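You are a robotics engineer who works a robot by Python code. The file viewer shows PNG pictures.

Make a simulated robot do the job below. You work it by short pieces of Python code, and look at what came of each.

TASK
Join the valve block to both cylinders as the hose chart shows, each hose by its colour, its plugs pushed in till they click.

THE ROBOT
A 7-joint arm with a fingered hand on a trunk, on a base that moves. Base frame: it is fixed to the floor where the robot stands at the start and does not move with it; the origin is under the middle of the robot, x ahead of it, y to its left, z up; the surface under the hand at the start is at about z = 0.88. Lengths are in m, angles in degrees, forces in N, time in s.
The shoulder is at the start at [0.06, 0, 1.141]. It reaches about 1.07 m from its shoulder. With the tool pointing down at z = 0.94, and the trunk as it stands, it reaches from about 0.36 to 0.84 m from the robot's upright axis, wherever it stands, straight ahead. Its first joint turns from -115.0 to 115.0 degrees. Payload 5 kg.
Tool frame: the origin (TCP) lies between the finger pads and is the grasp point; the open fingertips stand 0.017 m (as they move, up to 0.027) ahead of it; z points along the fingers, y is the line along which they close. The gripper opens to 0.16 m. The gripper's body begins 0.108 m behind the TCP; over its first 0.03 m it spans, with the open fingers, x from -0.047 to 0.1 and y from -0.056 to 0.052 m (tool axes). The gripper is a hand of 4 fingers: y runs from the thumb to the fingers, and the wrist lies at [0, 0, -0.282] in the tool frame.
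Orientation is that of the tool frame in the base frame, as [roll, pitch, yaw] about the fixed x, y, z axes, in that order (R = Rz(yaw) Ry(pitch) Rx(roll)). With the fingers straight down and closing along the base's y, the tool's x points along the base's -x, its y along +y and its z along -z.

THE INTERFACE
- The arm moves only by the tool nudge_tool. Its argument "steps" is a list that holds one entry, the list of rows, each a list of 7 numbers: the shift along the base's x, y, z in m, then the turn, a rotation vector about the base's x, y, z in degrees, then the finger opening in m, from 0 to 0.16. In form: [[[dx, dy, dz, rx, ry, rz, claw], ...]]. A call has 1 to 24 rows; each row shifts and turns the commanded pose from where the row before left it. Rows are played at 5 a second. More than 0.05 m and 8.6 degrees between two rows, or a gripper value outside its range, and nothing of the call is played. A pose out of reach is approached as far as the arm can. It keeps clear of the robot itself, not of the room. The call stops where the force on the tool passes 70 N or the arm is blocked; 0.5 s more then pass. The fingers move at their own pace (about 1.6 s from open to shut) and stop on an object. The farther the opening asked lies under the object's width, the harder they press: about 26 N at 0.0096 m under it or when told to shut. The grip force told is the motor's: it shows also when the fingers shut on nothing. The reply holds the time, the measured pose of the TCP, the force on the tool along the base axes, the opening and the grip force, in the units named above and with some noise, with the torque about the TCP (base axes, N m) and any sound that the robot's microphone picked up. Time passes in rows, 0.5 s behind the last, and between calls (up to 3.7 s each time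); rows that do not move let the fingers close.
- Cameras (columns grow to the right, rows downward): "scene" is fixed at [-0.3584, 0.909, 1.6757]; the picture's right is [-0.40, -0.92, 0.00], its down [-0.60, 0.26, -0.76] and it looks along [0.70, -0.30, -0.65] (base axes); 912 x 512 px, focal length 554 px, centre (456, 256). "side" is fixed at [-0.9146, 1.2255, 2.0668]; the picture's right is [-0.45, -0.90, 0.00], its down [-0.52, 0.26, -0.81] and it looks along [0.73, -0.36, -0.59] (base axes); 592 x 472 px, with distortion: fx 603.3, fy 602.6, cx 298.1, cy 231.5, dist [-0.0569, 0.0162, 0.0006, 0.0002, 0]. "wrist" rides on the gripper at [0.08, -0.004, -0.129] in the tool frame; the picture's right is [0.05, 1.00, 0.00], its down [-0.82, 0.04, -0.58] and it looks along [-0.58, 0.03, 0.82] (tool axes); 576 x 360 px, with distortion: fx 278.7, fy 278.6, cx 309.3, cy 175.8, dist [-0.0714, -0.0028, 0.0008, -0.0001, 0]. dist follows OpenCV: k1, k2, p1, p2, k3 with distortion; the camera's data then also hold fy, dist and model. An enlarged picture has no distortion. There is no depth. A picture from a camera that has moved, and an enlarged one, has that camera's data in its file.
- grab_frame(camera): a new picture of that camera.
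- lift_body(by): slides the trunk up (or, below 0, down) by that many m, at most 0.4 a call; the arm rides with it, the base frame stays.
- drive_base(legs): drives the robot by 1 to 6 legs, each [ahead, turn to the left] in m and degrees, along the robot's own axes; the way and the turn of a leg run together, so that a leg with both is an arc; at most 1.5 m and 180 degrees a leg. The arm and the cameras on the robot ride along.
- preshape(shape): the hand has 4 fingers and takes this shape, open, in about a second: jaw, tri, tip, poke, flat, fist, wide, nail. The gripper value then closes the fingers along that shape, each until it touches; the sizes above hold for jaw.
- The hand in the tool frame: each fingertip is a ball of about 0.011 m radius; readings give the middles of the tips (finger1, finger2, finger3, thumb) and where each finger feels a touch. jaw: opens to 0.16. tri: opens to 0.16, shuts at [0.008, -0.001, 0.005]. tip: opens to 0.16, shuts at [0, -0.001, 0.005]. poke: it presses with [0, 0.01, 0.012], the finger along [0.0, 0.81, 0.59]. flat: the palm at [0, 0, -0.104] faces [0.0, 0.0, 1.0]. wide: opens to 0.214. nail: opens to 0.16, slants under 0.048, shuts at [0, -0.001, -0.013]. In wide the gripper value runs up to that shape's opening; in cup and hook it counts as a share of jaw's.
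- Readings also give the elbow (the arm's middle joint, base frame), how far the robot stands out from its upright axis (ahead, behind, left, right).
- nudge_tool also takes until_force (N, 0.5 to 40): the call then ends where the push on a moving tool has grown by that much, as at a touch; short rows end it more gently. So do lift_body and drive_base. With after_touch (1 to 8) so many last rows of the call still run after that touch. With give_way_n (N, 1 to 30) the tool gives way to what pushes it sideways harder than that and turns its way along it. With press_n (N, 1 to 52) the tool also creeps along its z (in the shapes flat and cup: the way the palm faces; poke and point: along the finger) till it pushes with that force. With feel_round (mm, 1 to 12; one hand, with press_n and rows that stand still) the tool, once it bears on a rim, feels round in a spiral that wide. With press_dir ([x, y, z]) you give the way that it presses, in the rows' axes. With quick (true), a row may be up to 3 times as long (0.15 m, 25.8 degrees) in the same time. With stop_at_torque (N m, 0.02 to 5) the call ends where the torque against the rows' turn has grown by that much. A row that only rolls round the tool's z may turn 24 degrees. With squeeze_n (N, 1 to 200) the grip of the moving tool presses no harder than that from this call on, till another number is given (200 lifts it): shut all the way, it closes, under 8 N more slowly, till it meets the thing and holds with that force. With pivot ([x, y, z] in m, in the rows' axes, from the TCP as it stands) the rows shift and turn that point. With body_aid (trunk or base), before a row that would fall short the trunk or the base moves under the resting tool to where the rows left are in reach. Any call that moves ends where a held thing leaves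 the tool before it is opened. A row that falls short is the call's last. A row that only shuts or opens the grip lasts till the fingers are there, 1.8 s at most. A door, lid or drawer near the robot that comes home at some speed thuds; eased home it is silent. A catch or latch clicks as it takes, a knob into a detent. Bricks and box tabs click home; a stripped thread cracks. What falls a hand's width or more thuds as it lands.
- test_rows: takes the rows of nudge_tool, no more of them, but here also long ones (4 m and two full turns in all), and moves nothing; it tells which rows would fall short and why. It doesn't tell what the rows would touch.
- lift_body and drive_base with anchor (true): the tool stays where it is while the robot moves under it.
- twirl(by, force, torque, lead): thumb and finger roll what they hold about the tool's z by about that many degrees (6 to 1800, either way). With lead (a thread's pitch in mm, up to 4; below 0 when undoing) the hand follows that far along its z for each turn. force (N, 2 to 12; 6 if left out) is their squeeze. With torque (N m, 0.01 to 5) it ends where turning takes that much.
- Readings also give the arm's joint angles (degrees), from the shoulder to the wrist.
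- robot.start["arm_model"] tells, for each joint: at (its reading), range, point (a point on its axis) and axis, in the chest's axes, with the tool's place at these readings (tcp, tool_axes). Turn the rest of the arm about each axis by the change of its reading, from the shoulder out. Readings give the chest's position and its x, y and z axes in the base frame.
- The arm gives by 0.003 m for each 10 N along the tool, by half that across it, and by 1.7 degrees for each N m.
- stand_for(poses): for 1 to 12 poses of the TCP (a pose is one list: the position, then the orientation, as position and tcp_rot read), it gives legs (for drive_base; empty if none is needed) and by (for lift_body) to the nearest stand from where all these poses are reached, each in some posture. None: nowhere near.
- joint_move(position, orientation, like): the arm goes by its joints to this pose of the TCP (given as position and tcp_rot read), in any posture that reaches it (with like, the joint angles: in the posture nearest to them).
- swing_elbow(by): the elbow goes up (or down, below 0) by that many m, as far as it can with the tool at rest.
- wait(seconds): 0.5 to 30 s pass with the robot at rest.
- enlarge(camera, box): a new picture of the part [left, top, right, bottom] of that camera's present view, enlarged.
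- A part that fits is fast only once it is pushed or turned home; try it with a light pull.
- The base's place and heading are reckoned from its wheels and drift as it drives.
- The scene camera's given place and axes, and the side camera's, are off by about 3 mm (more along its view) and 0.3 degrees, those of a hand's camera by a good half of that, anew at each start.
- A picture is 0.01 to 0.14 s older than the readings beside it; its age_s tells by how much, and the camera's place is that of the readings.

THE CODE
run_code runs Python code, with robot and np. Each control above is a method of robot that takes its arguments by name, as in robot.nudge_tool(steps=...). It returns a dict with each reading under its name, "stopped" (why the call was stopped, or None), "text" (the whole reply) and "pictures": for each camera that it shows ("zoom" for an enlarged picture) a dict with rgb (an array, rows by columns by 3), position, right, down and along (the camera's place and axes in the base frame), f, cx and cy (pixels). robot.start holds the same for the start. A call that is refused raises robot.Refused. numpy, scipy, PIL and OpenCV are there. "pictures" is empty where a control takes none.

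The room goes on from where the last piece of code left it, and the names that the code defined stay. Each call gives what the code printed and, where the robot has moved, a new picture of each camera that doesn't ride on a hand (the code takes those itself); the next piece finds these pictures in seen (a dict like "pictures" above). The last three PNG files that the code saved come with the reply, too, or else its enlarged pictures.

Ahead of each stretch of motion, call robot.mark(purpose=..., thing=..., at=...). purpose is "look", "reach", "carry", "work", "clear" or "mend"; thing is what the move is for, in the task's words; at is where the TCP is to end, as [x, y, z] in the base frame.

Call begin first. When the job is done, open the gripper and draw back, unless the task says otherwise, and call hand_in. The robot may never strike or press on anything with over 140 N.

Request:
begin()

```text
The code runs in /workdir/runs/start0.
clock: 0.0
position: [0.5998, -0.1648, 1.1767]
tcp_rot: [180.0, 0.0, -179.9]
ft_force: [-0.3, 0.2, 0.2]
moment: [0.01, 0.02, -0.04]
finger_gap: 0.1599
finger_force: 0.0
shape: jaw
fingertips: [[0.0297, 0.0898, 0.0062], [0.0, 0.0903, 0.0073], [-0.0298, 0.0901, 0.0071], [-0.0004, -0.092, 0.0041]]
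joint angles: [24.5, 20.4, 10.2, 80.3, -32.4, 95.3, -133.0]
elbow: [0.22, -0.0651, 1.4877]
trunk travel left (down, up): [-0.75, 0.24]
robot x, y, heading: [-0.0006, 0.0025, 0.1]
stands out: [0.667, 0.302, 0.345, 0.345]
chest position: [0.0006, 0.0003, 1.1419]
chest axes: [[1.0, 0.0, -0.0001], [0.0, 1.0, 0.0], [0.0001, 0.0, 1.0]]
at 0 s; pictures: scene, side
```

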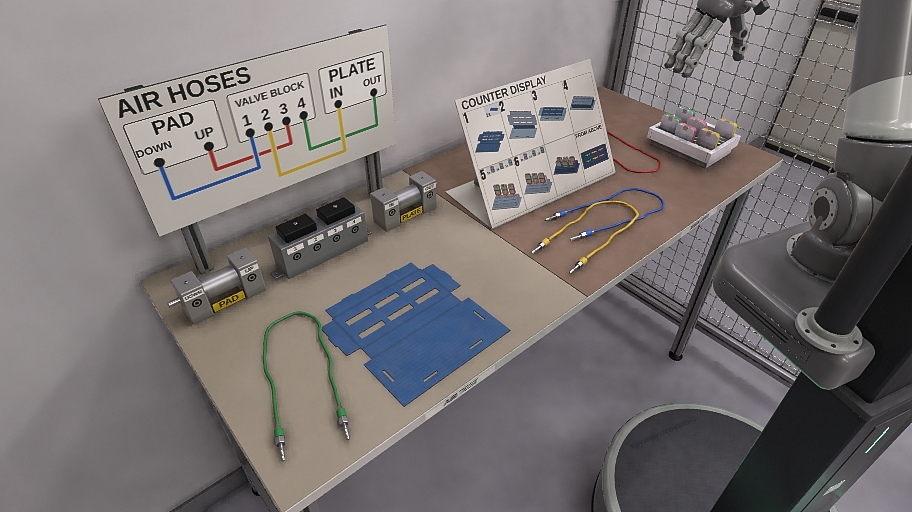

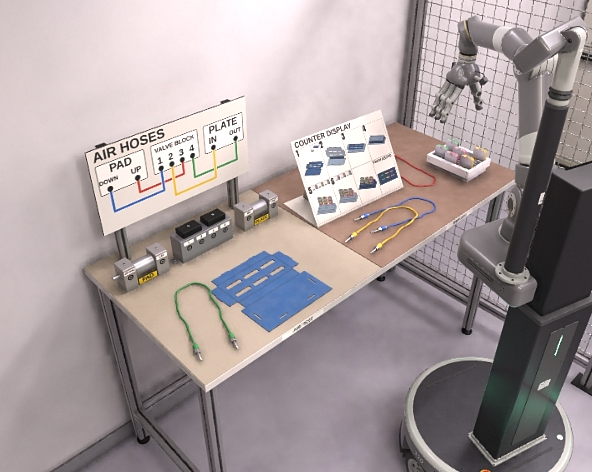

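```python
import numpy as np, cv2
from PIL import Image
print(robot.start.keys())
print(robot.start['arm_model'])
for k,p in robot.start['pictures'].items():
    print(k,{a:b for a,b in p.items() if a!='rgb'})
def sv(p,name):
    Image.fromarray(p['rgb']).save(name)
r=robot.enlarge(camera='scene',box=[90,20,410,240]); sv(r['pictures']['zoom'],'a.png'); print({a:b for a,b in r['pictures']['zoom'].items() if a!='rgb'}, r['pictures']['zoom']['rgb'].shape)
r=robot.enlarge(camera='scene',box=[160,160,460,330]); sv(r['pictures']['zoom'],'b.png')
r=robot.grab_frame(camera='wrist'); sv(r['pictures']['wrist'],'c.png'); print({a:b for a,b in r['pictures']['wrist'].items() if a!='rgb'})
```

```text
dict_keys(['stopped', 'text', 'clock', 'position', 'tcp_rot', 'ft_force', 'moment', 'finger_gap', 'finger_force', 'shape', 'fingertips', 'joint angles', 'elbow', 'trunk travel left (down, up)', 'robot x, y, heading', 'stands out', 'chest position', 'chest axes', 'pictures', 'arm_model'])
{'at': [24.51, 20.45, 10.22, 80.31, -32.36, 95.27, -133.0], 'range': [[-112.0, 112.0], [-18.0, 155.0], [-147.0, 147.0], [2.0, 147.0], [-164.0, 164.0], [-164.0, 164.0], [-172.0, 172.0]], 'point': [[0.0599, 0.0, -0.0999], [0.0599, 0.0, 0.0001], [0.0968, -0.0168, 0.1088], [0.219, -0.0648, 0.349], [0.3452, -0.0995, 0.365], [0.6, -0.1643, 0.3166], [0.6, -0.1643, 0.2466]], 'axis': [[0.0001, 0.0, -1.0], [0.4148, 0.9099, 0.0], [0.3179, -0.1449, 0.937], [0.257, 0.9644, 0.062], [0.9531, -0.2423, -0.1812], [0.5906, 0.6332, -0.5002], [0.0001, -0.0001, -1.0]], 'slides': [False, False, False, False, False, False, False], 'tcp': [0.6, -0.1643, 0.0348], 'tool_axes': [[-1.0, 0.0, -0.0001], [0.0, 1.0, -0.0001], [0.0001, -0.0001, -1.0]]}
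scene {'position': array([-0.3584,  0.909 ,  1.6757]), 'right': array([-0.3962, -0.9181,  0.    ]), 'down': array([-0.5985,  0.2583, -0.7584]), 'along': array([ 0.6963, -0.3005, -0.6518]), 'f': 553.9, 'cx': 456.0, 'cy': 256.0, 'age_s': 0.076}
wrist {'position': array([ 0.5197, -0.1685,  1.3043]), 'right': array([-5.130e-02,  9.987e-01,  3.000e-04]), 'down': array([0.8155, 0.0418, 0.5774]), 'along': array([ 0.5766,  0.0299, -0.8165]), 'f': 278.7, 'cx': 309.3, 'cy': 175.8, 'fy': 278.6, 'dist': array([-0.0714, -0.0028,  0.0008, -0.0001,  0.    ]), 'model': 'radial', 'age_s': 0.025}
side {'position': array([-0.9146,  1.2255,  2.0668]), 'right': array([-0.4459, -0.8951,  0.    ]), 'down': array([-0.5248,  0.2614, -0.8101]), 'along': array([ 0.7251, -0.3612, -0.5863]), 'f': 603.3, 'cx': 298.1, 'cy': 231.5, 'fy': 602.6, 'dist': array([-0.0569,  0.0162,  0.0006,  0.0002,  0.    ]), 'model': 'radial', 'age_s': 0.075}
{'position': array([-0.3584,  0.909 ,  1.6757]), 'right': array([-0.3962, -0.9181,  0.    ]), 'down': array([-0.5985,  0.2583, -0.7584]), 'along': array([ 0.6963, -0.3005, -0.6518]), 'f': 1289.0, 'cx': 935.4, 'cy': 549.2, 'age_s': 0.076} (512, 912, 3)
{'position': array([ 0.5197, -0.1685,  1.3043]), 'right': array([-5.130e-02,  9.987e-01,  3.000e-04]), 'down': array([0.8155, 0.0418, 0.5774]), 'along': array([ 0.5766,  0.0299, -0.8165]), 'f': 278.7, 'cx': 309.3, 'cy': 175.8, 'fy': 278.6, 'dist': array([-0.0714, -0.0028,  0.0008, -0.0001,  0.    ]), 'model': 'radial', 'age_s': 0.025}
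at 0 s; pictures: a.png, b.png, c.png
```

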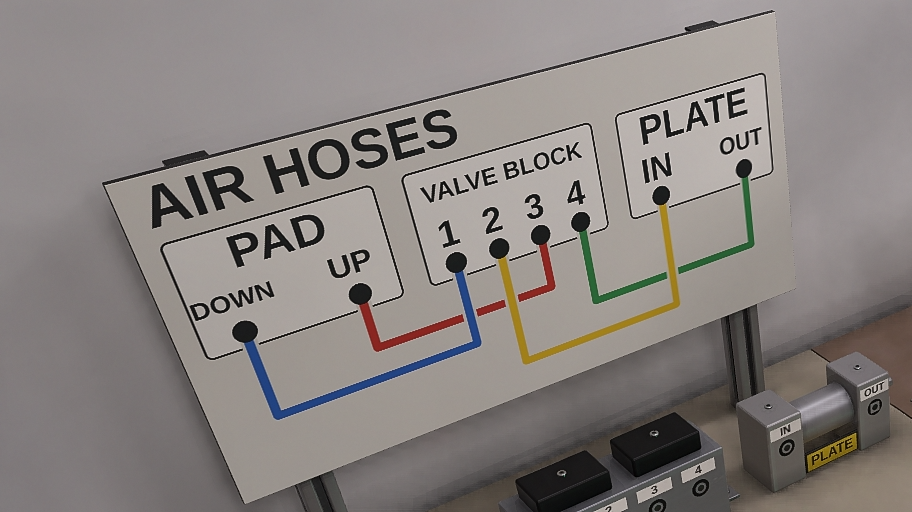

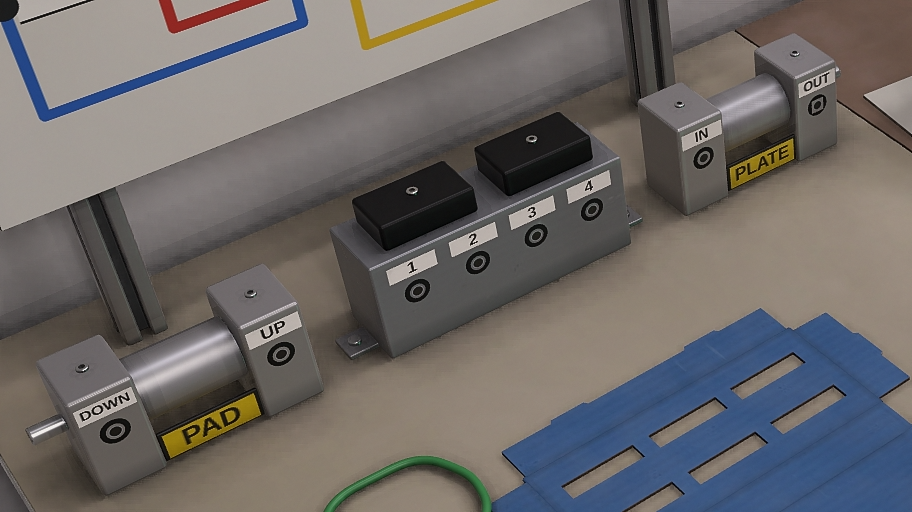

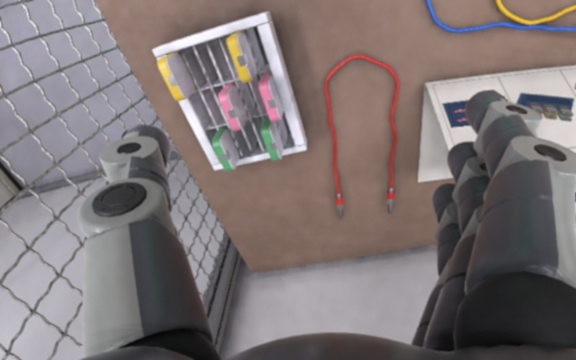

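```python
def ray(p,u,v):
    if 'dist' in p and p.get('dist') is not None:
        K=np.array([[p['f'],0,p['cx']],[0,p.get('fy',p['f']),p['cy']],[0,0,1]])
        x,y=cv2.undistortPointsIter(np.array([[[u,v]]],float),K,np.array(p['dist'],float),None,None,(3,50,1e-9))[0,0]
    else:
        x=(u-p['cx'])/p['f']; y=(v-p['cy'])/p.get('fy',p['f'])
    d=np.array(p['along'])+x*np.array(p['right'])+y*np.array(p['down'])
    return np.array(p['position'],float),d/np.linalg.norm(d)
def onz(p,u,v,z):
    o,d=ray(p,u,v); return o+d*(z-o[2])/d[2]
def proj(p,X):
    X=np.asarray(X,float)-p['position']
    x=X@p['right']/(X@p['along']); y=X@p['down']/(X@p['along'])
    if 'dist' in p and p.get('dist') is not None:
        k1,k2,p1,p2,k3=p['dist']; r2=x*x+y*y; s=1+k1*r2+k2*r2*r2+k3*r2**3
        x,y=x*s+2*p1*x*y+p2*(r2+2*x*x), y*s+p1*(r2+2*y*y)+2*p2*x*y
    return np.array([p['cx']+p['f']*x,p['cy']+p.get('fy',p['f'])*y])
def tri(obs):
    A=np.zeros((3,3));b=np.zeros(3);R=[]
    for p,u,v in obs:
        o,d=ray(p,u,v);M=np.eye(3)-np.outer(d,d);A+=M;b+=M@o;R.append((o,M))
    X=np.linalg.solve(A,b)
    return X,[float(np.linalg.norm(M@(X-o))) for o,M in R]
def zoom(cam,box,name=None):
    p=robot.enlarge(camera=cam,box=[int(b) for b in box])['pictures']['zoom']
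    if name: sv(p,name)
    return p
np.set_printoptions(precision=4,suppress=True)
Z={}
Z['pad']=zoom('scene',[160,240,302,320],'a.png')
Z['vb']=zoom('scene',[255,200,397,280],'b.png')
Z['pl']=zoom('scene',[335,160,477,240],'c.png')
```

```text
at 0 s; pictures: a.png, b.png, c.png
```

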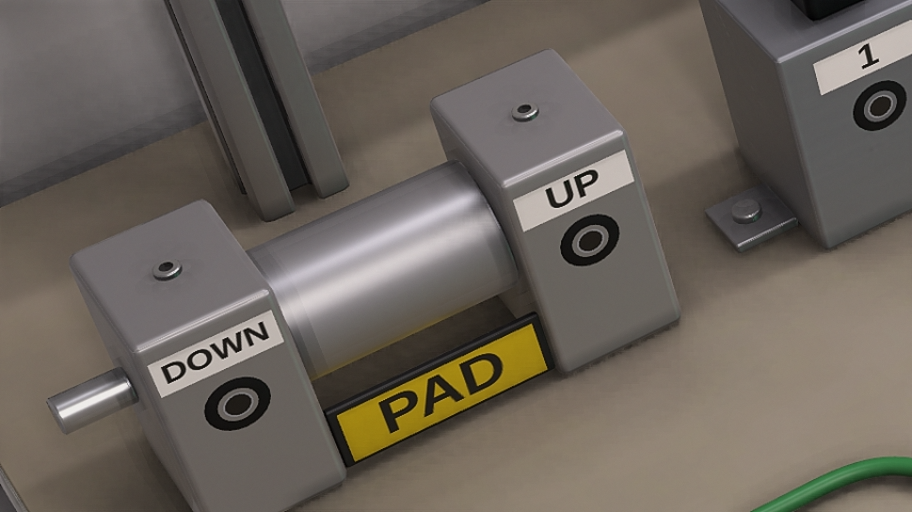

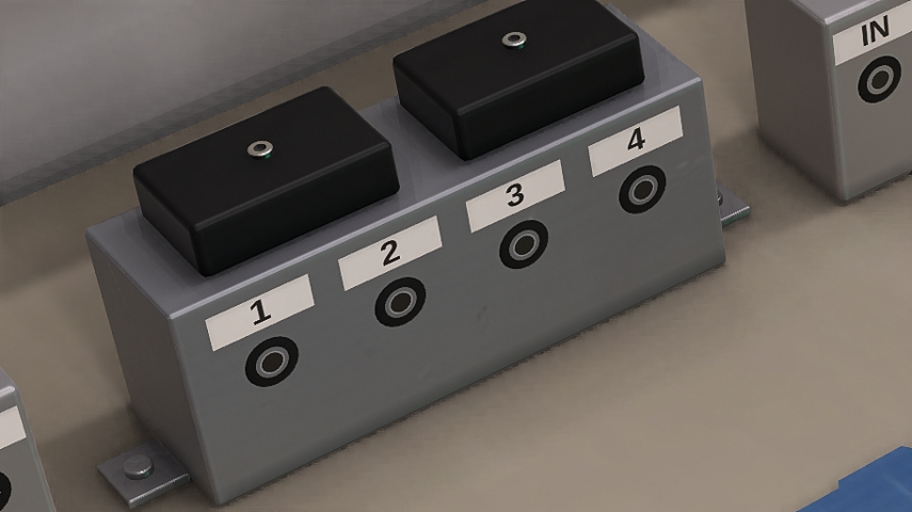

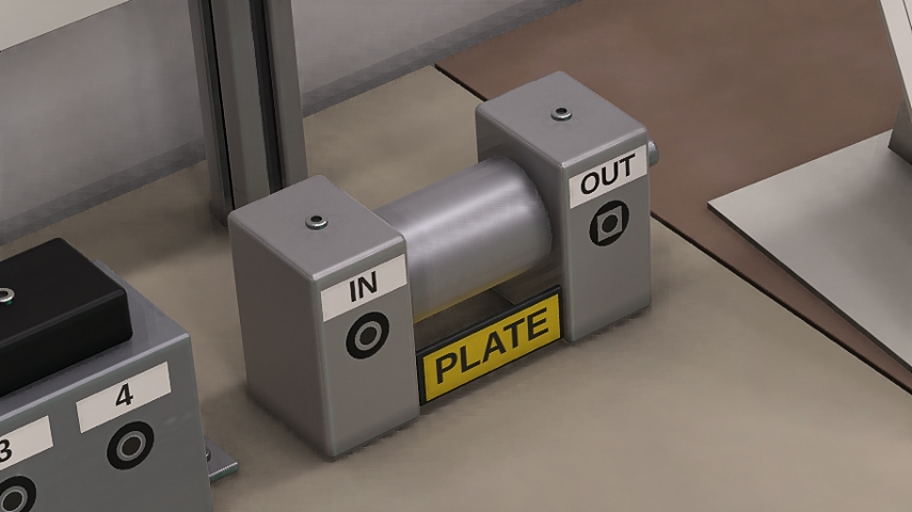

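```python
Z['spad']=zoom('side',[100,228,190,300],'a.png')
Z['svb']=zoom('side',[158,200,248,272],'b.png')
Z['spl']=zoom('side',[212,175,302,247],'c.png')
print(Z['spl']['rgb'].shape)
```

```text
(476, 592, 3)
at 0 s; pictures: a.png, b.png, c.png
```

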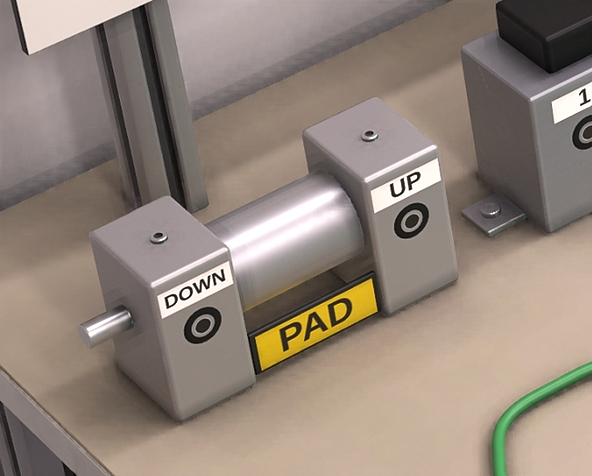

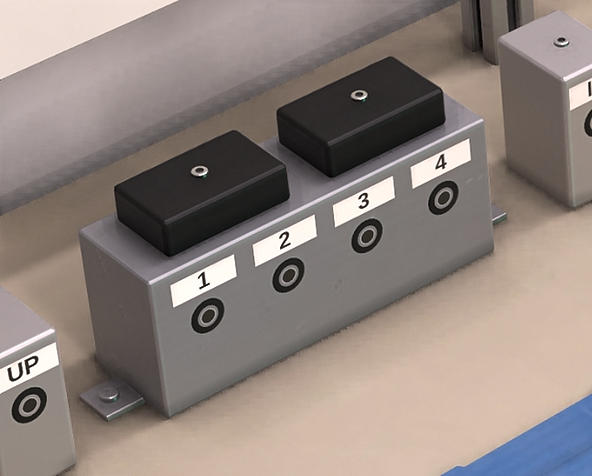

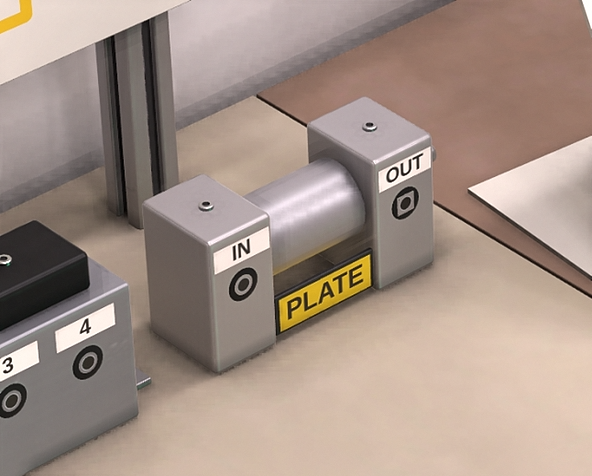

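```python
Z['g']=zoom('scene',[240,390,382,470],'a.png')
Z['yb']=zoom('scene',[500,200,642,280],'b.png')
Z['wr']=zoom('wrist',[310,165,430,240],'c.png')
```

```text
at 0 s; pictures: a.png, b.png, c.png
```

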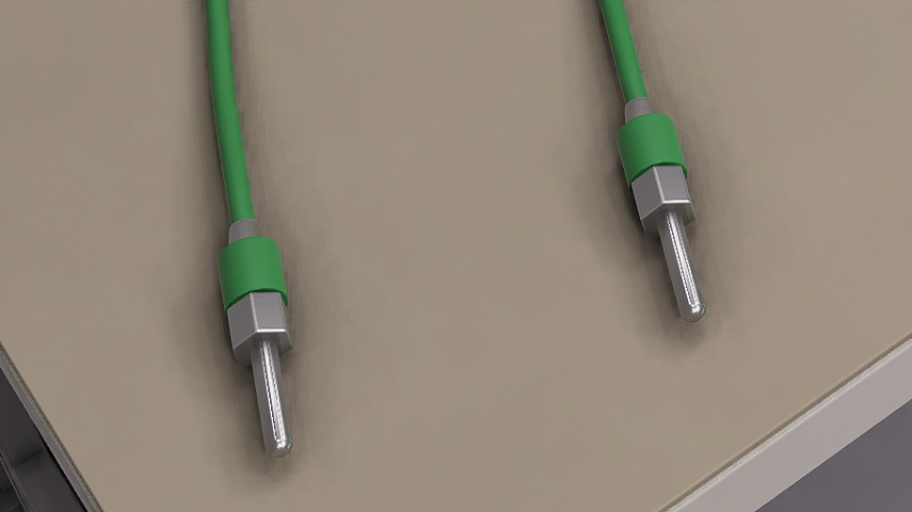

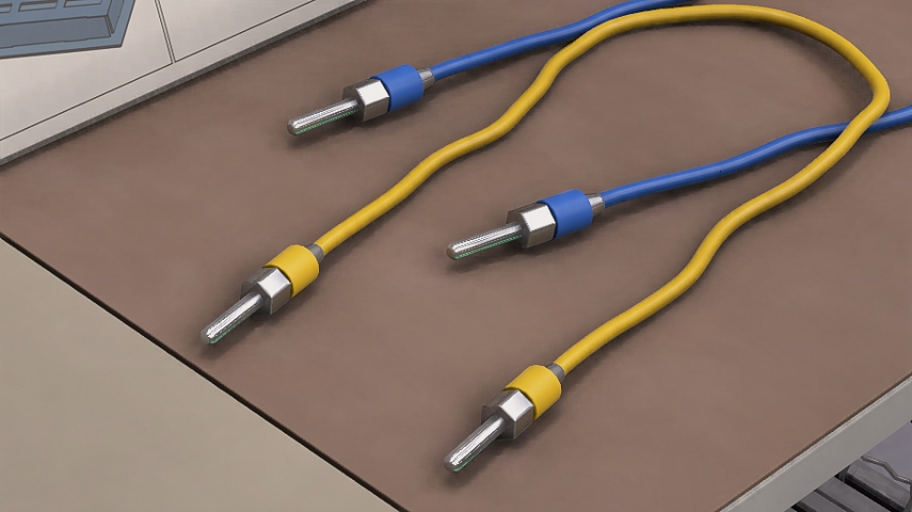

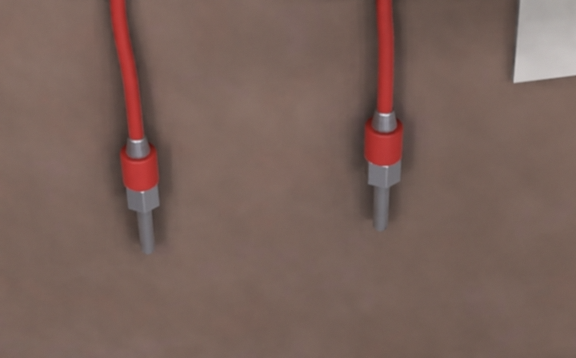

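```python
S=robot.start['pictures']['scene']; SD=robot.start['pictures']['side']; W0=robot.start['pictures']['wrist']
pp={'DOWN':(('pad',237.5,403.5),('spad',202.5,325)),'UP':(('pad',590,239.5),('spad',411.5,220.5)),
'1':(('vb',272,361.5),('svb',207.5,315.5)),'2':(('vb',400,301.5),('svb',289,275)),'3':(('vb',524,244),('svb',367,236)),'4':(('vb',642.5,189.5),('svb',443.5,197.5)),
'IN':(('pl',367.5,335),('spl',244,284)),'OUT':(('pl',609,223),('spl',405,202.5))}
for k,o in pp.items():
    print(k,*tri([(Z[a],u,v) for a,u,v in o]))
print('bottom corners')
for n,o in {'vbL':(('vb',220,505),('svb',168,417)),'vbR':(('vb',725,262),('svb',493,251)),'padUPr':(('pad',680,320),('spad',457,277)),'padUPl':(('pad',566,373),('spad',391,312)),'plINl':(('pl',333,458),('spl',220,374)),'plOUTr':(('pl',651,304),('spl',433,262))}.items():
    print(n,*tri([(Z[a],u,v) for a,u,v in o]),onz(Z[o[0][0]],o[0][1],o[0][2],0.88))
print('table corners',[onz(S,*q,0.88) for q in [(140,276),(285,520),(588,296),(783,160),(604,88),(404,166)]])
for n,(p,a,b) in {'g1':('g',(280,452),(243,222)),'g2':('g',(695,316),(637,100)),'y1':('yb',(205,339),(320,248)),'y2':('yb',(450,466),(560,368)),'b1':('yb',(291,128),(431,75)),'b2':('yb',(450,252),(601,201)),'r1':('wr',(148,252),(137,140)),'r2':('wr',(381,230),(385,113))}.items():
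    A=onz(Z[p],*a,0.888);B=onz(Z[p],*b,0.888);print(n,A,B,np.linalg.norm(A-B),np.degrees(np.arctan2(*(A-B)[1::-1])))
```

```text
DOWN [0.5018 1.0653 0.9333] [0.0006614147594234212, 0.0006614147594234805]
UP [0.5328 0.9608 0.9336] [0.0008204874163613547, 0.00082048741636132]
1 [0.5605 0.8667 0.934 ] [0.0007410821507512399, 0.0007410821507510413]
2 [0.5704 0.8227 0.9367] [0.0009106990140814891, 0.0009106990140814715]
3 [0.5851 0.7781 0.9356] [0.0009548592625855077, 0.0009548592625854647]
4 [0.5951 0.7346 0.938 ] [0.0008558638527124167, 0.0008558638527124281]
IN [0.6173 0.6428 0.9424] [0.0010019878004214606, 0.001001987800421571]
OUT [0.6428 0.5424 0.9465] [0.0008415815052484299, 0.0008415815052482744]
bottom corners
vbL [0.5539 0.8936 0.8868] [0.00066411887022849, 0.0006641188702283347] [0.5628 0.8936 0.88  ]
vbR [0.6076 0.7072 0.8882] [0.000990075103694527, 0.0009900751036944094] [0.6192 0.7051 0.88  ]
padUPr [0.5382 0.9431 0.8884] [9.486055313778563e-05, 9.486055313758884e-05] [0.548  0.9435 0.88  ]
padUPl [0.5222 0.9791 0.8931] [0.0005782826679771244, 0.0005782826679771775] [0.5377 0.9804 0.88  ]
plINl [0.6139 0.6602 0.8952] [0.0015433884315686009, 0.0015433884315685738] [0.6353 0.6553 0.88  ]
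plOUTr [0.6587 0.5207 0.8936] [0.0012186303451855798, 0.0012186303451855037] [0.6783 0.5138 0.88  ]
table corners [array([0.6968, 1.1815, 0.88  ]), array([0.0604, 0.9923, 0.88  ]), array([0.2707, 0.3452, 0.88  ]), array([ 0.5073, -0.4478,  0.88  ]), array([ 1.098 , -0.2685,  0.88  ]), array([0.8922, 0.5232, 0.88  ])]
g1 [0.1475 0.9773 0.888 ] [0.2141 0.9747 0.888 ] 0.06659076043218969 177.76716912688622
g2 [0.1434 0.8771 0.888 ] [0.2099 0.8747 0.888 ] 0.0666031598595963 177.95281125113144
y1 [0.4265 0.389  0.888 ] [0.454  0.3272 0.888 ] 0.06761113971301645 113.97676827991647
y2 [0.3379 0.3467 0.888 ] [0.3654 0.2857 0.888 ] 0.06684985163100114 114.24391705117665
b1 [0.5193 0.3008 0.888 ] [0.5273 0.2357 0.888 ] 0.06560178305609023 96.92477751441739
b2 [0.4339 0.2862 0.888 ] [0.4373 0.2207 0.888 ] 0.06565552337333122 93.01283494247349
r1 [ 0.9175 -0.0822  0.888 ] [ 0.855  -0.0941  0.888 ] 0.0635896501697543 10.79152340151283
r2 [0.8994 0.0167 0.888 ] [0.836  0.0042 0.888 ] 0.06462361832268203 11.136898552181412
at 0 s; pictures: none, as the robot has not moved
```

```python
Z['hand']=zoom('side',[400,10,540,130],'a.png')
Z['body']=zoom('side',[340,200,592,472],'b.png')
Z['disp']=zoom('scene',[420,40,790,300],'c.png')
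print(robot.start['text'])
```

```text
clock: 0.0
position: [0.5998, -0.1648, 1.1767]
tcp_rot: [180.0, 0.0, -179.9]
ft_force: [-0.3, 0.2, 0.2]
moment: [0.01, 0.02, -0.04]
finger_gap: 0.1599
finger_force: 0.0
shape: jaw
fingertips: [[0.0297, 0.0898, 0.0062], [0.0, 0.0903, 0.0073], [-0.0298, 0.0901, 0.0071], [-0.0004, -0.092, 0.0041]]
joint angles: [24.5, 20.4, 10.2, 80.3, -32.4, 95.3, -133.0]
elbow: [0.22, -0.0651, 1.4877]
trunk travel left (down, up): [-0.75, 0.24]
robot x, y, heading: [-0.0006, 0.0025, 0.1]
stands out: [0.667, 0.302, 0.345, 0.345]
chest position: [0.0006, 0.0003, 1.1419]
chest axes: [[1.0, 0.0, -0.0001], [0.0, 1.0, 0.0], [0.0001, 0.0, 1.0]]
at 0 s; pictures: a.png, b.png, c.png
```

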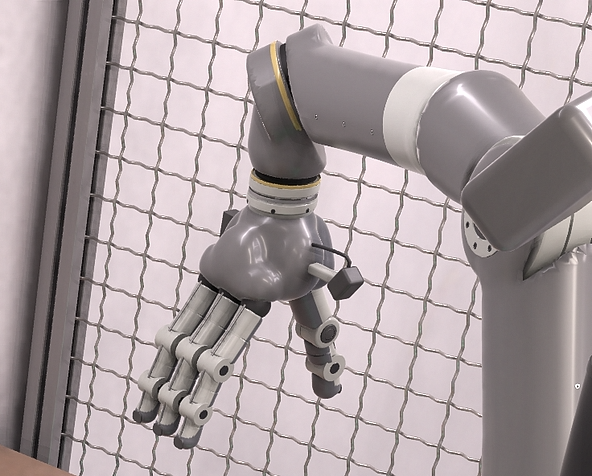

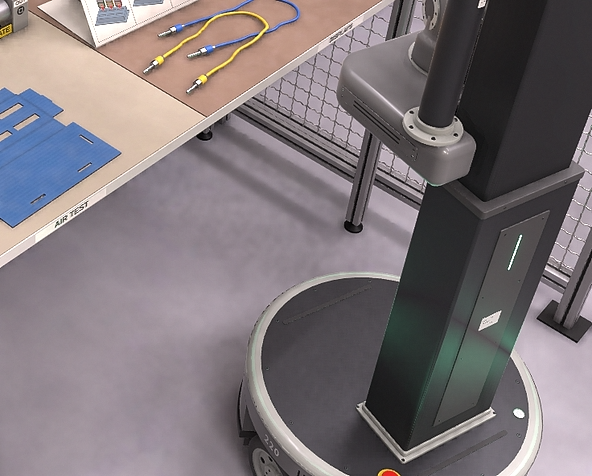

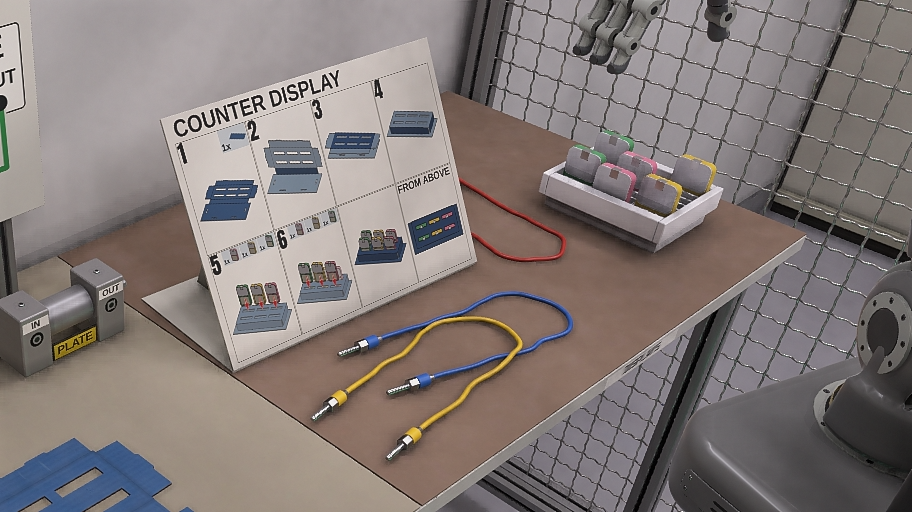

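```python
from scipy.spatial.transform import Rotation as Rot
from scipy.optimize import least_squares
TH=np.radians(16.9)
nB=np.array([np.cos(TH),np.sin(TH),0]);tB=np.array([-np.sin(TH),np.cos(TH),0]);UP=np.array([0,0,1.])
RB=np.stack([nB,tB,UP],1)
def toB(X): return RB.T@np.asarray(X)
def frB(X): return RB@np.asarray(X,float)
print('edge',[toB(onz(S,*q,0.88)) for q in [(140,276),(290,512),(588,296),(783,160),(604,88),(404,166)]])
d=Z['disp']
print('display base',[toB(onz(d,*q,0.88)) for q in [(236,372),(478,264),(142,301)]])
print('display top',[ (toB(tri([(S,*a),(SD,*b)])[0])) for a,b in [((455,99),(291,143)),((590,58),(379,110))]])
print('tray',[toB(onz(d,*q,0.88)) for q in [(655,250),(716,208),(546,203)]], toB(tri([(d,655,226),(W0,271,13)])[0]), tri([(d,655,226),(W0,271,13)])[1])
print('card',[toB(onz(S,*q,0.88)) for q in [(405,405),(510,330),(322,330),(432,263),(326,310),(412,263)]])
print('chart',[ (toB(tri([(S,*a),(SD,*b)])[0])) for a,b in [((99,98),(84,152)),((386,25),(245,96)),((160,237),(104,236)),((395,145),(247,172))]])
for nme,pts,p in [('green',[(279,430),(272,385),(265,360),(268,332),(285,317),(305,313),(318,325),(321,345),(330,360),(334,385),(341,408)],S),
 ('red',[(338,194),(335,160),(331,120),(327,85),(335,67),(357,57),(385,64),(397,80),(394,120),(393,160),(391,189)],W0)]:
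    P=np.array([toB(onz(p,*q,0.884)) for q in pts]);print(nme,P[:,:2].tolist(),np.linalg.norm(np.diff(P,axis=0),axis=1).sum())
for nme,pts,p in [('yel',[(348,393),(380,365),(405,352),(425,325),(460,319),(497,323),(520,343),(505,368),(470,387),(455,405),(422,430)],d),('blue',[(383,337),(430,326),(470,307),(500,294),(535,297),(565,312),(570,328),(520,349),(480,364),(432,377)],d)]:
    P=np.array([toB(onz(p,*q,0.884)) for q in pts]);print(nme,np.round(P[:,:2],3).tolist(),np.linalg.norm(np.diff(P,axis=0),axis=1).sum())
# table height check from wrist+scene
print('red bend',tri([(d,560,248),(W0,372,59)]))
print('blue bend',tri([(d,478,264),(W0,424,82)]))
```

```text
edge [array([1.0102, 0.9279, 0.88  ]), array([0.352 , 0.9211, 0.88  ]), array([0.3594, 0.2516, 0.88  ]), array([ 0.3552, -0.5759,  0.88  ]), array([ 0.9725, -0.5761,  0.88  ]), array([1.0057, 0.2413, 0.88  ])]
display base [array([0.6459, 0.2465, 0.88  ]), array([ 0.6081, -0.166 ,  0.88  ]), array([0.8332, 0.237 , 0.88  ])]
display top [array([0.6944, 0.322 , 1.2074]), array([ 0.7258, -0.1324,  1.1651])]
tray [array([ 0.4729, -0.381 ,  0.88  ]), array([ 0.4781, -0.5537,  0.88  ]), array([ 0.6468, -0.3771,  0.88  ])] [ 0.4694 -0.3615  0.9252] [0.005534677168937808, 0.0055346771689379045]
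card [array([0.3904, 0.6891, 0.88  ]), array([0.3962, 0.4371, 0.88  ]), array([0.6278, 0.7108, 0.88  ]), array([0.6439, 0.4307, 0.88  ]), array([0.669 , 0.6782, 0.88  ]), array([0.6719, 0.4638, 0.88  ])]
chart [array([0.9311, 0.8692, 1.2887]), array([0.8997, 0.3309, 1.2984]), array([0.9211, 0.8714, 1.011 ]), array([0.9307, 0.314 , 1.0024])]
green [[0.4808241038846596, 0.8727582324619415], [0.5688694860343462, 0.8417551755679832], [0.6273034736880239, 0.826726298860528], [0.6857912541192998, 0.7926321185599718], [0.700304483814032, 0.7500672747150539], [0.6847459570938602, 0.7151926738606731], [0.6404183879087593, 0.7115637382810068], [0.5930006607374851, 0.7321805459439396], [0.5517358558003429, 0.7374378753616716], [0.49976789363599083, 0.7601068132273789], [0.45204664954670204, 0.7751562801835947]] 0.5490536555433594
red [[0.7921179095392158, -0.34028966565128393], [0.7143666741521174, -0.33122778541690256], [0.637525014297776, -0.32291054353597576], [0.5799459345377764, -0.3173242971882079], [0.5566470660794892, -0.30039572217961463], [0.550177338038029, -0.26685208686372497], [0.5692909735588308, -0.22839692175115442], [0.596967956626174, -0.21301480310939652], [0.6617507178872127, -0.2227528950652261], [0.7392341273601865, -0.2302803287578499], [0.8048420638230855, -0.2388147418374074]] 0.5605059148556718
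yel [[0.53, 0.179], [0.541, 0.11], [0.539, 0.067], [0.56, 0.005], [0.54, -0.039], [0.504, -0.067], [0.46, -0.054], [0.442, 0.001], [0.446, 0.062], [0.437, 0.102], [0.433, 0.164]] 0.5400699629673222
blue [[0.577, 0.064], [0.554, 0.002], [0.548, -0.07], [0.541, -0.123], [0.508, -0.152], [0.463, -0.153], [0.439, -0.128], [0.453, -0.044], [0.466, 0.018], [0.487, 0.081]] 0.5303112267880647
red bend (array([ 0.5973, -0.0806,  0.9026]), [0.005069853312204405, 0.0050698533122044125])
blue bend (array([0.6346, 0.0146, 0.8769]), [0.0005510323231631318, 0.0005510323231631626])
at 0 s; pictures: none, as the robot has not moved
```

```python
robot.mark(purpose='reach',thing='red hose plug',at=[0.87,0.01,0.89])
r=robot.preshape(shape='nail'); print(r['text'])
zoom('side',[410,45,510,135],'a.png')
zoom('scene',[630,0,810,100],'b.png')
sv(robot.grab_frame(camera='wrist')['pictures']['wrist'],'c.png')
```

```text
clock: 0.9
position: [0.5998, -0.1648, 1.1768]
tcp_rot: [180.0, 0.0, -179.9]
ft_force: [0.8, 0.2, -0.4]
moment: [-0.02, -0.04, 0.0]
finger_gap: 0.1599
finger_force: 0.1
shape: nail
fingertips: [[0.0297, 0.1228, -0.0142], [0.0, 0.0903, 0.0073], [-0.0303, 0.1235, -0.0138], [-0.0003, -0.0926, 0.0048]]
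joint angles: [24.5, 20.4, 10.2, 80.3, -32.4, 95.3, -133.0]
elbow: [0.22, -0.0651, 1.4877]
trunk travel left (down, up): [-0.75, 0.24]
robot x, y, heading: [-0.0006, 0.0025, 0.1]
stands out: [0.667, 0.302, 0.345, 0.345]
chest position: [0.0006, 0.0003, 1.1419]
chest axes: [[1.0, 0.0, -0.0001], [0.0, 1.0, 0.0], [0.0001, 0.0, 1.0]]
at 1 s; pictures: scene, side, a.png, b.png, c.png
```

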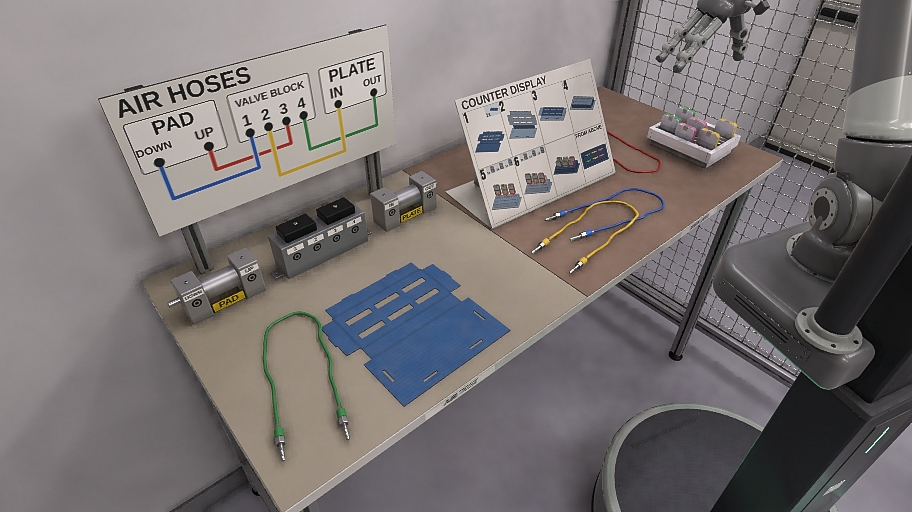

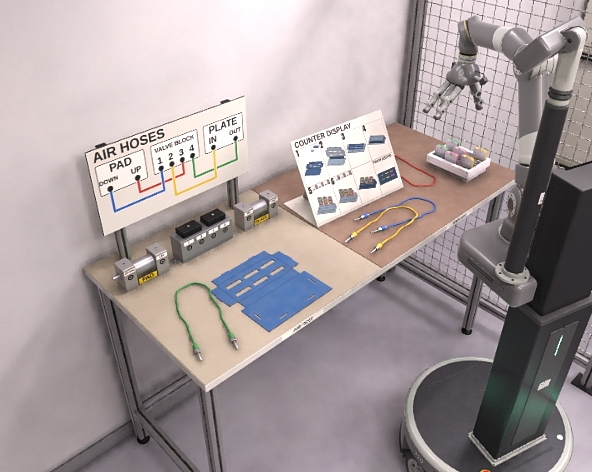

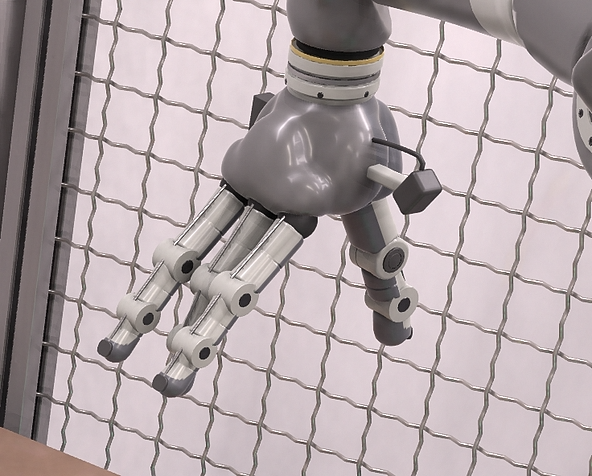

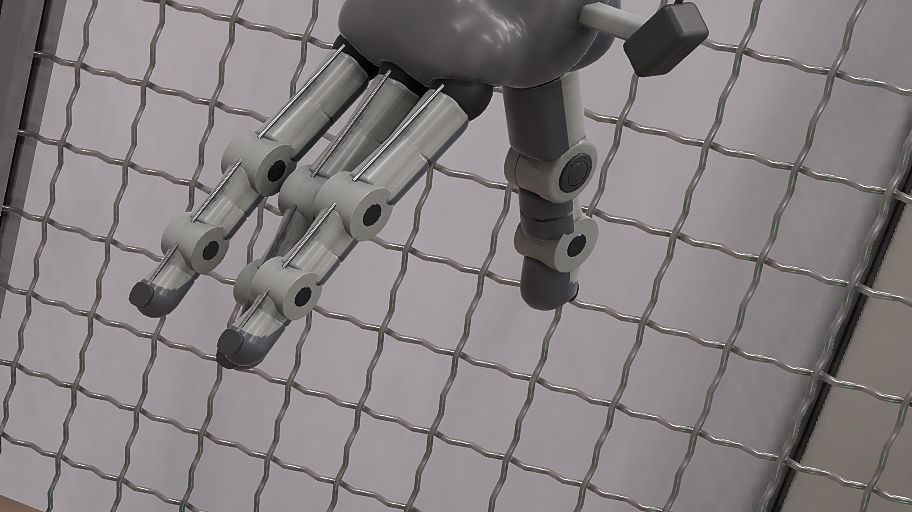

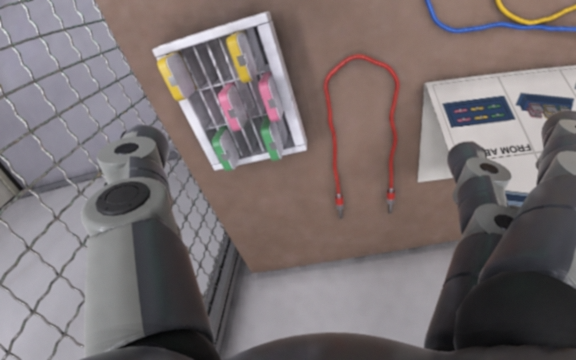

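```python
AM=robot.start['arm_model']
q0=np.array(AM['at']);PT=np.array(AM['point']);AX=np.array(AM['axis']);AX/=np.linalg.norm(AX,axis=1)[:,None];RNG=np.array(AM['range'])
R0=np.array(AM['tool_axes']).T;R0=Rot.from_matrix(R0).as_matrix();T0=np.array(AM['tcp'])
def fk(q,full=False):
    R=np.eye(3);t=np.zeros(3);pts=[];axs=[]
    for i in range(7):
        pts.append(R@PT[i]+t);axs.append(R@AX[i])
        Ri=Rot.from_rotvec(AX[i]*np.radians(q[i]-q0[i])).as_matrix()
        t=R@(PT[i]-Ri@PT[i])+t;R=R@Ri
    if full: return R@T0+t,R@R0,np.array(pts),np.array(axs)
    return R@T0+t,R@R0
def ik(P,R,q,chest,it=60):
    cp,cR=chest;p=cR.T@(P-cp);Rt=cR.T@R;q=np.array(q,float)
    for _ in range(it):
        x,Rx,pts,axs=fk(q,True)
        e=np.r_[p-x,0.3*Rot.from_matrix(Rt@Rx.T).as_rotvec()]
        if np.linalg.norm(e)<1e-4:break
        J=np.vstack([np.cross(axs,x-pts).T,0.3*axs.T])
        dq=np.degrees(J.T@np.linalg.solve(J@J.T+1e-4*np.eye(6),e))
        dq*=min(1,8/np.abs(dq).max());q=np.clip(q+dq,RNG[:,0],RNG[:,1])
    return q,np.linalg.norm(e)
def Rz(a):return Rot.from_euler('z',a,degrees=True).as_matrix()
def Ry(a):return Rot.from_euler('y',a,degrees=True).as_matrix()
def Rx(a):return Rot.from_euler('x',a,degrees=True).as_matrix()
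RD=np.diag([-1.,1,-1])
def ori(psi,tilt,roll=0,typ='A',pitch=0):
    # psi: plug heading in bench frame; tilt: fingers lean toward plug tip; roll>0 raises the spare fingers; pitch>0 plug tip up
    M=Ry(-tilt)@RD
    if typ=='B': M=M@Rz(180);roll=-roll
    return RB@Rz(psi)@Ry(-pitch)@Rx(roll)@M
def pose(r): return np.array(r['position']),Rot.from_euler('xyz',r['tcp_rot'],degrees=True).as_matrix()
def chest(r): return np.array(r['chest position']),np.array(r['chest axes']).T
last=r
print(ori(0,28,15),ori(0,28,15,'B'))
ch=chest(last)
q,e=ik(frB([0.82,-0.339,0.89]),ori(-6,28),q0,ch);print(q,e,[toB(ch[0]+p) for p in fk(q,True)[2][[3,5]]])
# block geometry, supposing vertical front faces
for nm,p,bot,top in [('UP',Z['pad'],(680,320),(627,132)),('vbL',Z['vb'],(220,505),(172,318)),('vbR',Z['vb'],(725,262),(702,79)),('IN',Z['pl'],(333,458),(316,279)),('OUT',Z['pl'],(651,304),(648,130))]:
    B=onz(p,*bot,0.88);o,dd=ray(p,*top);s=((B-o)[:2]@dd[:2])/(dd[:2]@dd[:2]);print(nm,toB(B),toB(o+s*dd))
for k,o in pp.items():
    a,u,v=o[0];print(k,toB(onz(Z[a],u,v,0.93)))
zoom('scene',[420,140,540,240],'a.png');
```

```text
[[-0.8801 -0.2808  0.3828]
 [-0.1404  0.9242  0.3551]
 [-0.4535  0.2588 -0.8529]] [[ 0.8095  0.2808  0.5156]
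 [ 0.3729 -0.9242 -0.0822]
 [ 0.4535  0.2588 -0.8529]]
[  18.0988   58.8142   16.8394   64.5963  -16.2777   36.7388 -117.854 ] 3.091622995970358e-05 [array([ 0.3517, -0.209 ,  1.3099]), array([ 0.6884, -0.3252,  1.1389])]
UP [0.7986 0.7435 0.88  ] [0.7982 0.742  0.9597]
vbL [0.7983 0.6914 0.88  ] [0.7981 0.6908 0.96  ]
vbR [0.7975 0.4947 0.88  ] [0.7973 0.4943 0.9603]
IN [0.7984 0.4423 0.88  ] [0.7981 0.4418 0.9592]
OUT [0.7983 0.2944 0.88  ] [0.7979 0.2939 0.9587]
DOWN [0.7947 0.8729 0.93  ]
UP [0.7946 0.7632 0.93  ]
1 [0.794  0.6644 0.93  ]
2 [0.7942 0.6178 0.93  ]
3 [0.794  0.5709 0.93  ]
4 [0.7937 0.5246 0.93  ]
IN [0.7936 0.4258 0.93  ]
OUT [0.7933 0.317  0.93  ]
at 1 s; pictures: a.png
```

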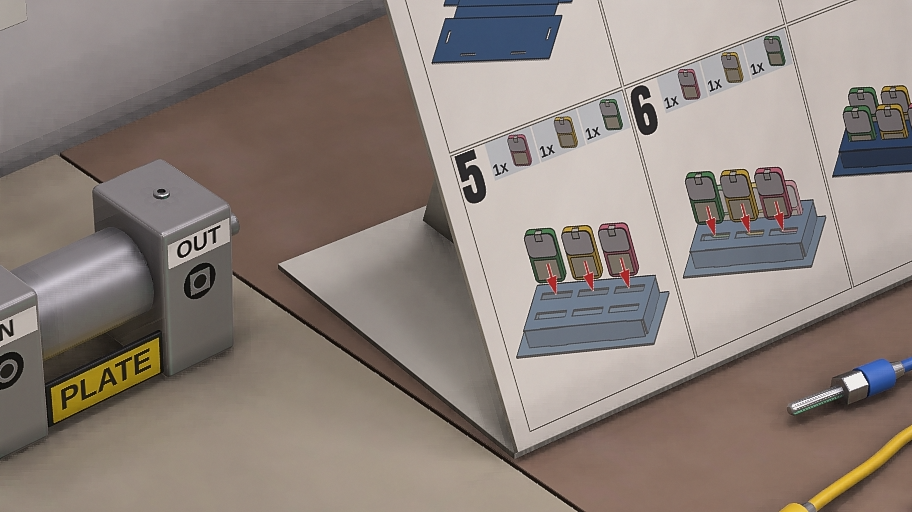

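```python
from scipy.interpolate import PchipInterpolator, CubicSpline
def P_of(s): return frB(s[:3]), ori(s[3],s[4],s[5],'A',s[6])
def plan(wps,v=0.04,w=7.0,ramp=3,start=None,s0=None,minrows=2):
    """state = a,b,z,psi,tilt,roll,pitch,grip (bench frame); smooth path from the present pose"""
    P0,Rm=start if start is not None else pose(last)
    s0=np.array(cur if s0 is None else s0,float);s0[:3]=toB(P0)
    W=np.array([s0]+[np.array(x,float) for x in wps])
    def cost(A,B):
        (p1,r1),(p2,r2)=P_of(A),P_of(B)
        return max(np.linalg.norm(p2-p1)/v,np.degrees(Rot.from_matrix(r2@r1.T).magnitude())/w,1e-6)
    k=np.r_[0,np.cumsum([max(np.linalg.norm(W[i+1,:3]-W[i,:3])/v,np.abs(W[i+1,3:7]-W[i,3:7]).max()/w,1e-3) for i in range(len(W)-1)])]
    f=PchipInterpolator(k,W);u=np.linspace(0,k[-1],300);D=f(u)
    c=np.r_[0,np.cumsum([cost(D[i],D[i+1]) for i in range(len(u)-1)])]
    n=max(minrows,1)
    while True:
        sp=np.minimum(1,np.minimum(np.arange(1,n+1),np.arange(n,0,-1))/ramp)
        if sp.sum()>=c[-1]:break
        n+=1
    ss=f(np.interp(np.cumsum(sp)/sp.sum()*c[-1],c,u))
    res=Rot.from_matrix(Rm@P_of(s0)[1].T).as_rotvec()
    rows=[];p,R=P0,Rm;poses=[]
    for i,s in enumerate(ss):
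        p2,R2=P_of(s);R2=Rot.from_rotvec(res*(1-(i+1)/n)).as_matrix()@R2
        rows.append([float(x) for x in np.r_[p2-p,np.degrees(Rot.from_matrix(R2@R.T).as_rotvec()),np.clip(s[7],0,0.16)]]);p,R=p2,R2;poses.append((p,R))
    return rows,ss,poses
def check(poses,q=None,ch=None,every=3):
    q=np.array(last['joint angles'] if q is None else q);ch=ch or chest(last)
    for i,(p,R) in enumerate(poses):
        q,e=ik(p,R,q,ch)
        if i%every==0 or i==len(poses)-1 or e>1e-3:
            pts=fk(q,True)[2];print(i,np.round(toB(p),3),np.round(q),'ERR %.4f'%e if e>1e-3 else '','elb',np.round(toB(ch[0]+ch[1]@pts[3]),2),'wr',np.round(toB(ch[0]+ch[1]@pts[5]),2))
    return q
def brief(r):
    p,R=pose(r)
    print('t',r['clock'],'B',toB(p),'F(B)',np.round(toB(r['ft_force']),1),'M',np.round(toB(r['moment']),2),'gap',r['finger_gap'],'gf',r['finger_force'],'q',r['joint angles'],'stopped',r['stopped'])
    known=('clock','position','tcp_rot','ft_force','moment','finger_gap','finger_force','shape','joint angles','elbow','trunk','robot x','stands','chest')
    for l in r['text'].split('\n'):
        if not l.startswith(known):print('   ',l)
def run(pl,**kw):
    global last,cur
    rows,ss,_=pl
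    for i in range(0,len(rows),24):
        last=robot.nudge_tool(steps=[rows[i:i+24]],**kw);cur=ss[min(i+24,len(rows))-1].copy()
        if last['stopped']:break
    brief(last);return last
def wrist(name=None):
    p=robot.grab_frame(camera='wrist')['pictures']['wrist']
    if name: Image.fromarray(p['rgb']).resize((1152,720),Image.LANCZOS).save(name)
    return p
cur=np.array([0,0,0,-16.9,0,0,0,0.16])
sl=onz(Z['wr'],139.5,168,0.888);print('sleeve r1',toB(sl))
pl=plan([[0.72,-0.345,1.06,-9,15,0,0,0.06],[0.812,-0.341,0.955,-6,22,0,0,0.04]])
check(pl[2]);t=robot.test_rows(steps=[pl[0]]);print(len(pl[0]),t['text'])
```

```text
sleeve r1 [ 0.8058 -0.3403  0.888 ]
0 [ 0.537 -0.333  1.172] [  24.   21.   10.   80.  -32.   94. -133.]  elb [ 0.2  -0.13  1.49] wr [ 0.53 -0.33  1.45]
3 [ 0.625 -0.341  1.129] [  22.   30.   12.   74.  -28.   82. -128.]  elb [ 0.24 -0.15  1.46] wr [ 0.59 -0.33  1.41]
6 [ 0.715 -0.345  1.065] [  20.   41.   14.   67.  -25.   70. -125.]  elb [ 0.29 -0.18  1.41] wr [ 0.64 -0.33  1.34]
9 [ 0.79  -0.343  0.985] [  17.   52.   16.   59.  -23.   59. -122.]  elb [ 0.34 -0.19  1.35] wr [ 0.69 -0.33  1.25]
11 [ 0.812 -0.341  0.955] [  16.   56.   16.   57.  -22.   55. -121.]  elb [ 0.35 -0.2   1.32] wr [ 0.71 -0.33  1.22]
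12 every row is in reach
fingertips at the last pose, as now bent (base frame): [[0.821, 0.025, 0.956], [0.862, -0.001, 0.948], [0.875, 0.035, 0.978], [0.895, -0.181, 0.95]]
at 1 s; pictures: scene, side
```

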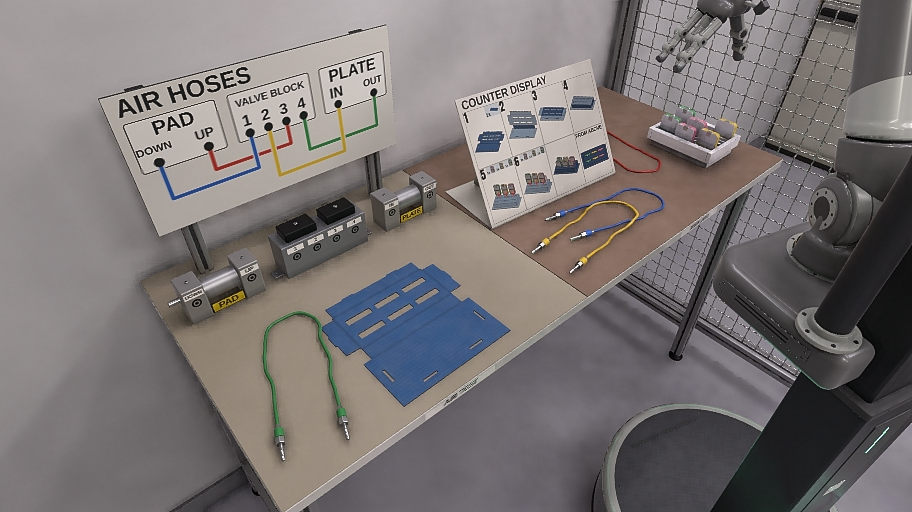

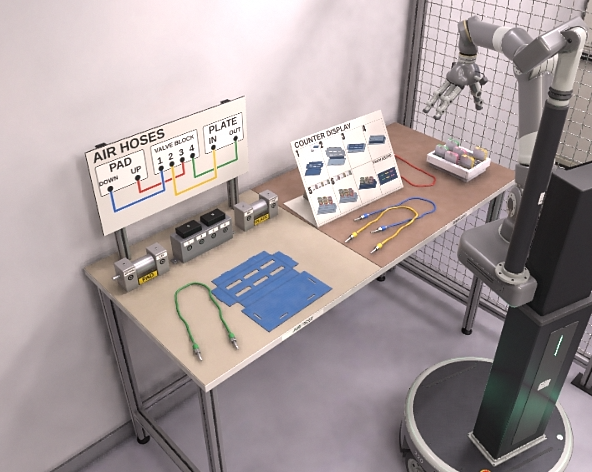

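```python
robot.mark(purpose='reach',thing='red hose plug',at=frB([0.805,-0.34,0.896]).tolist())
last=robot.preshape(shape='tip')
pl=plan([[0.72,-0.345,1.06,-9,15,0,0,0.06],[0.800,-0.341,0.945,-6,22,0,0,0.036]])
run(pl)
w1=wrist('a.png')
c=proj(w1,sl);print(c)
z1=zoom('wrist',[c[0]-80,c[1]-50,c[0]+80,c[1]+50],'b.png')
```

```text
t 4.7 B [ 0.8018 -0.3412  0.9441] F(B) [-0.5 -0.3 -0.8] M [-0.    0.03  0.  ] gap 0.0376 gf 0.2 q [17.3, 55.6, 16.3, 59.9, -21.8, 52.6, -120.2] stopped None
    fingertips: [[0.03, 0.1235, -0.0135], [-0.0001, 0.0272, 0.0068], [-0.0297, 0.124, -0.0132], [0.0, -0.0315, 0.004]]
    joints allow a turn about the tool's z of: [330.0, -60.0]
[314.3881  96.748 ]
at 5 s; pictures: scene, side, a.png, b.png
```

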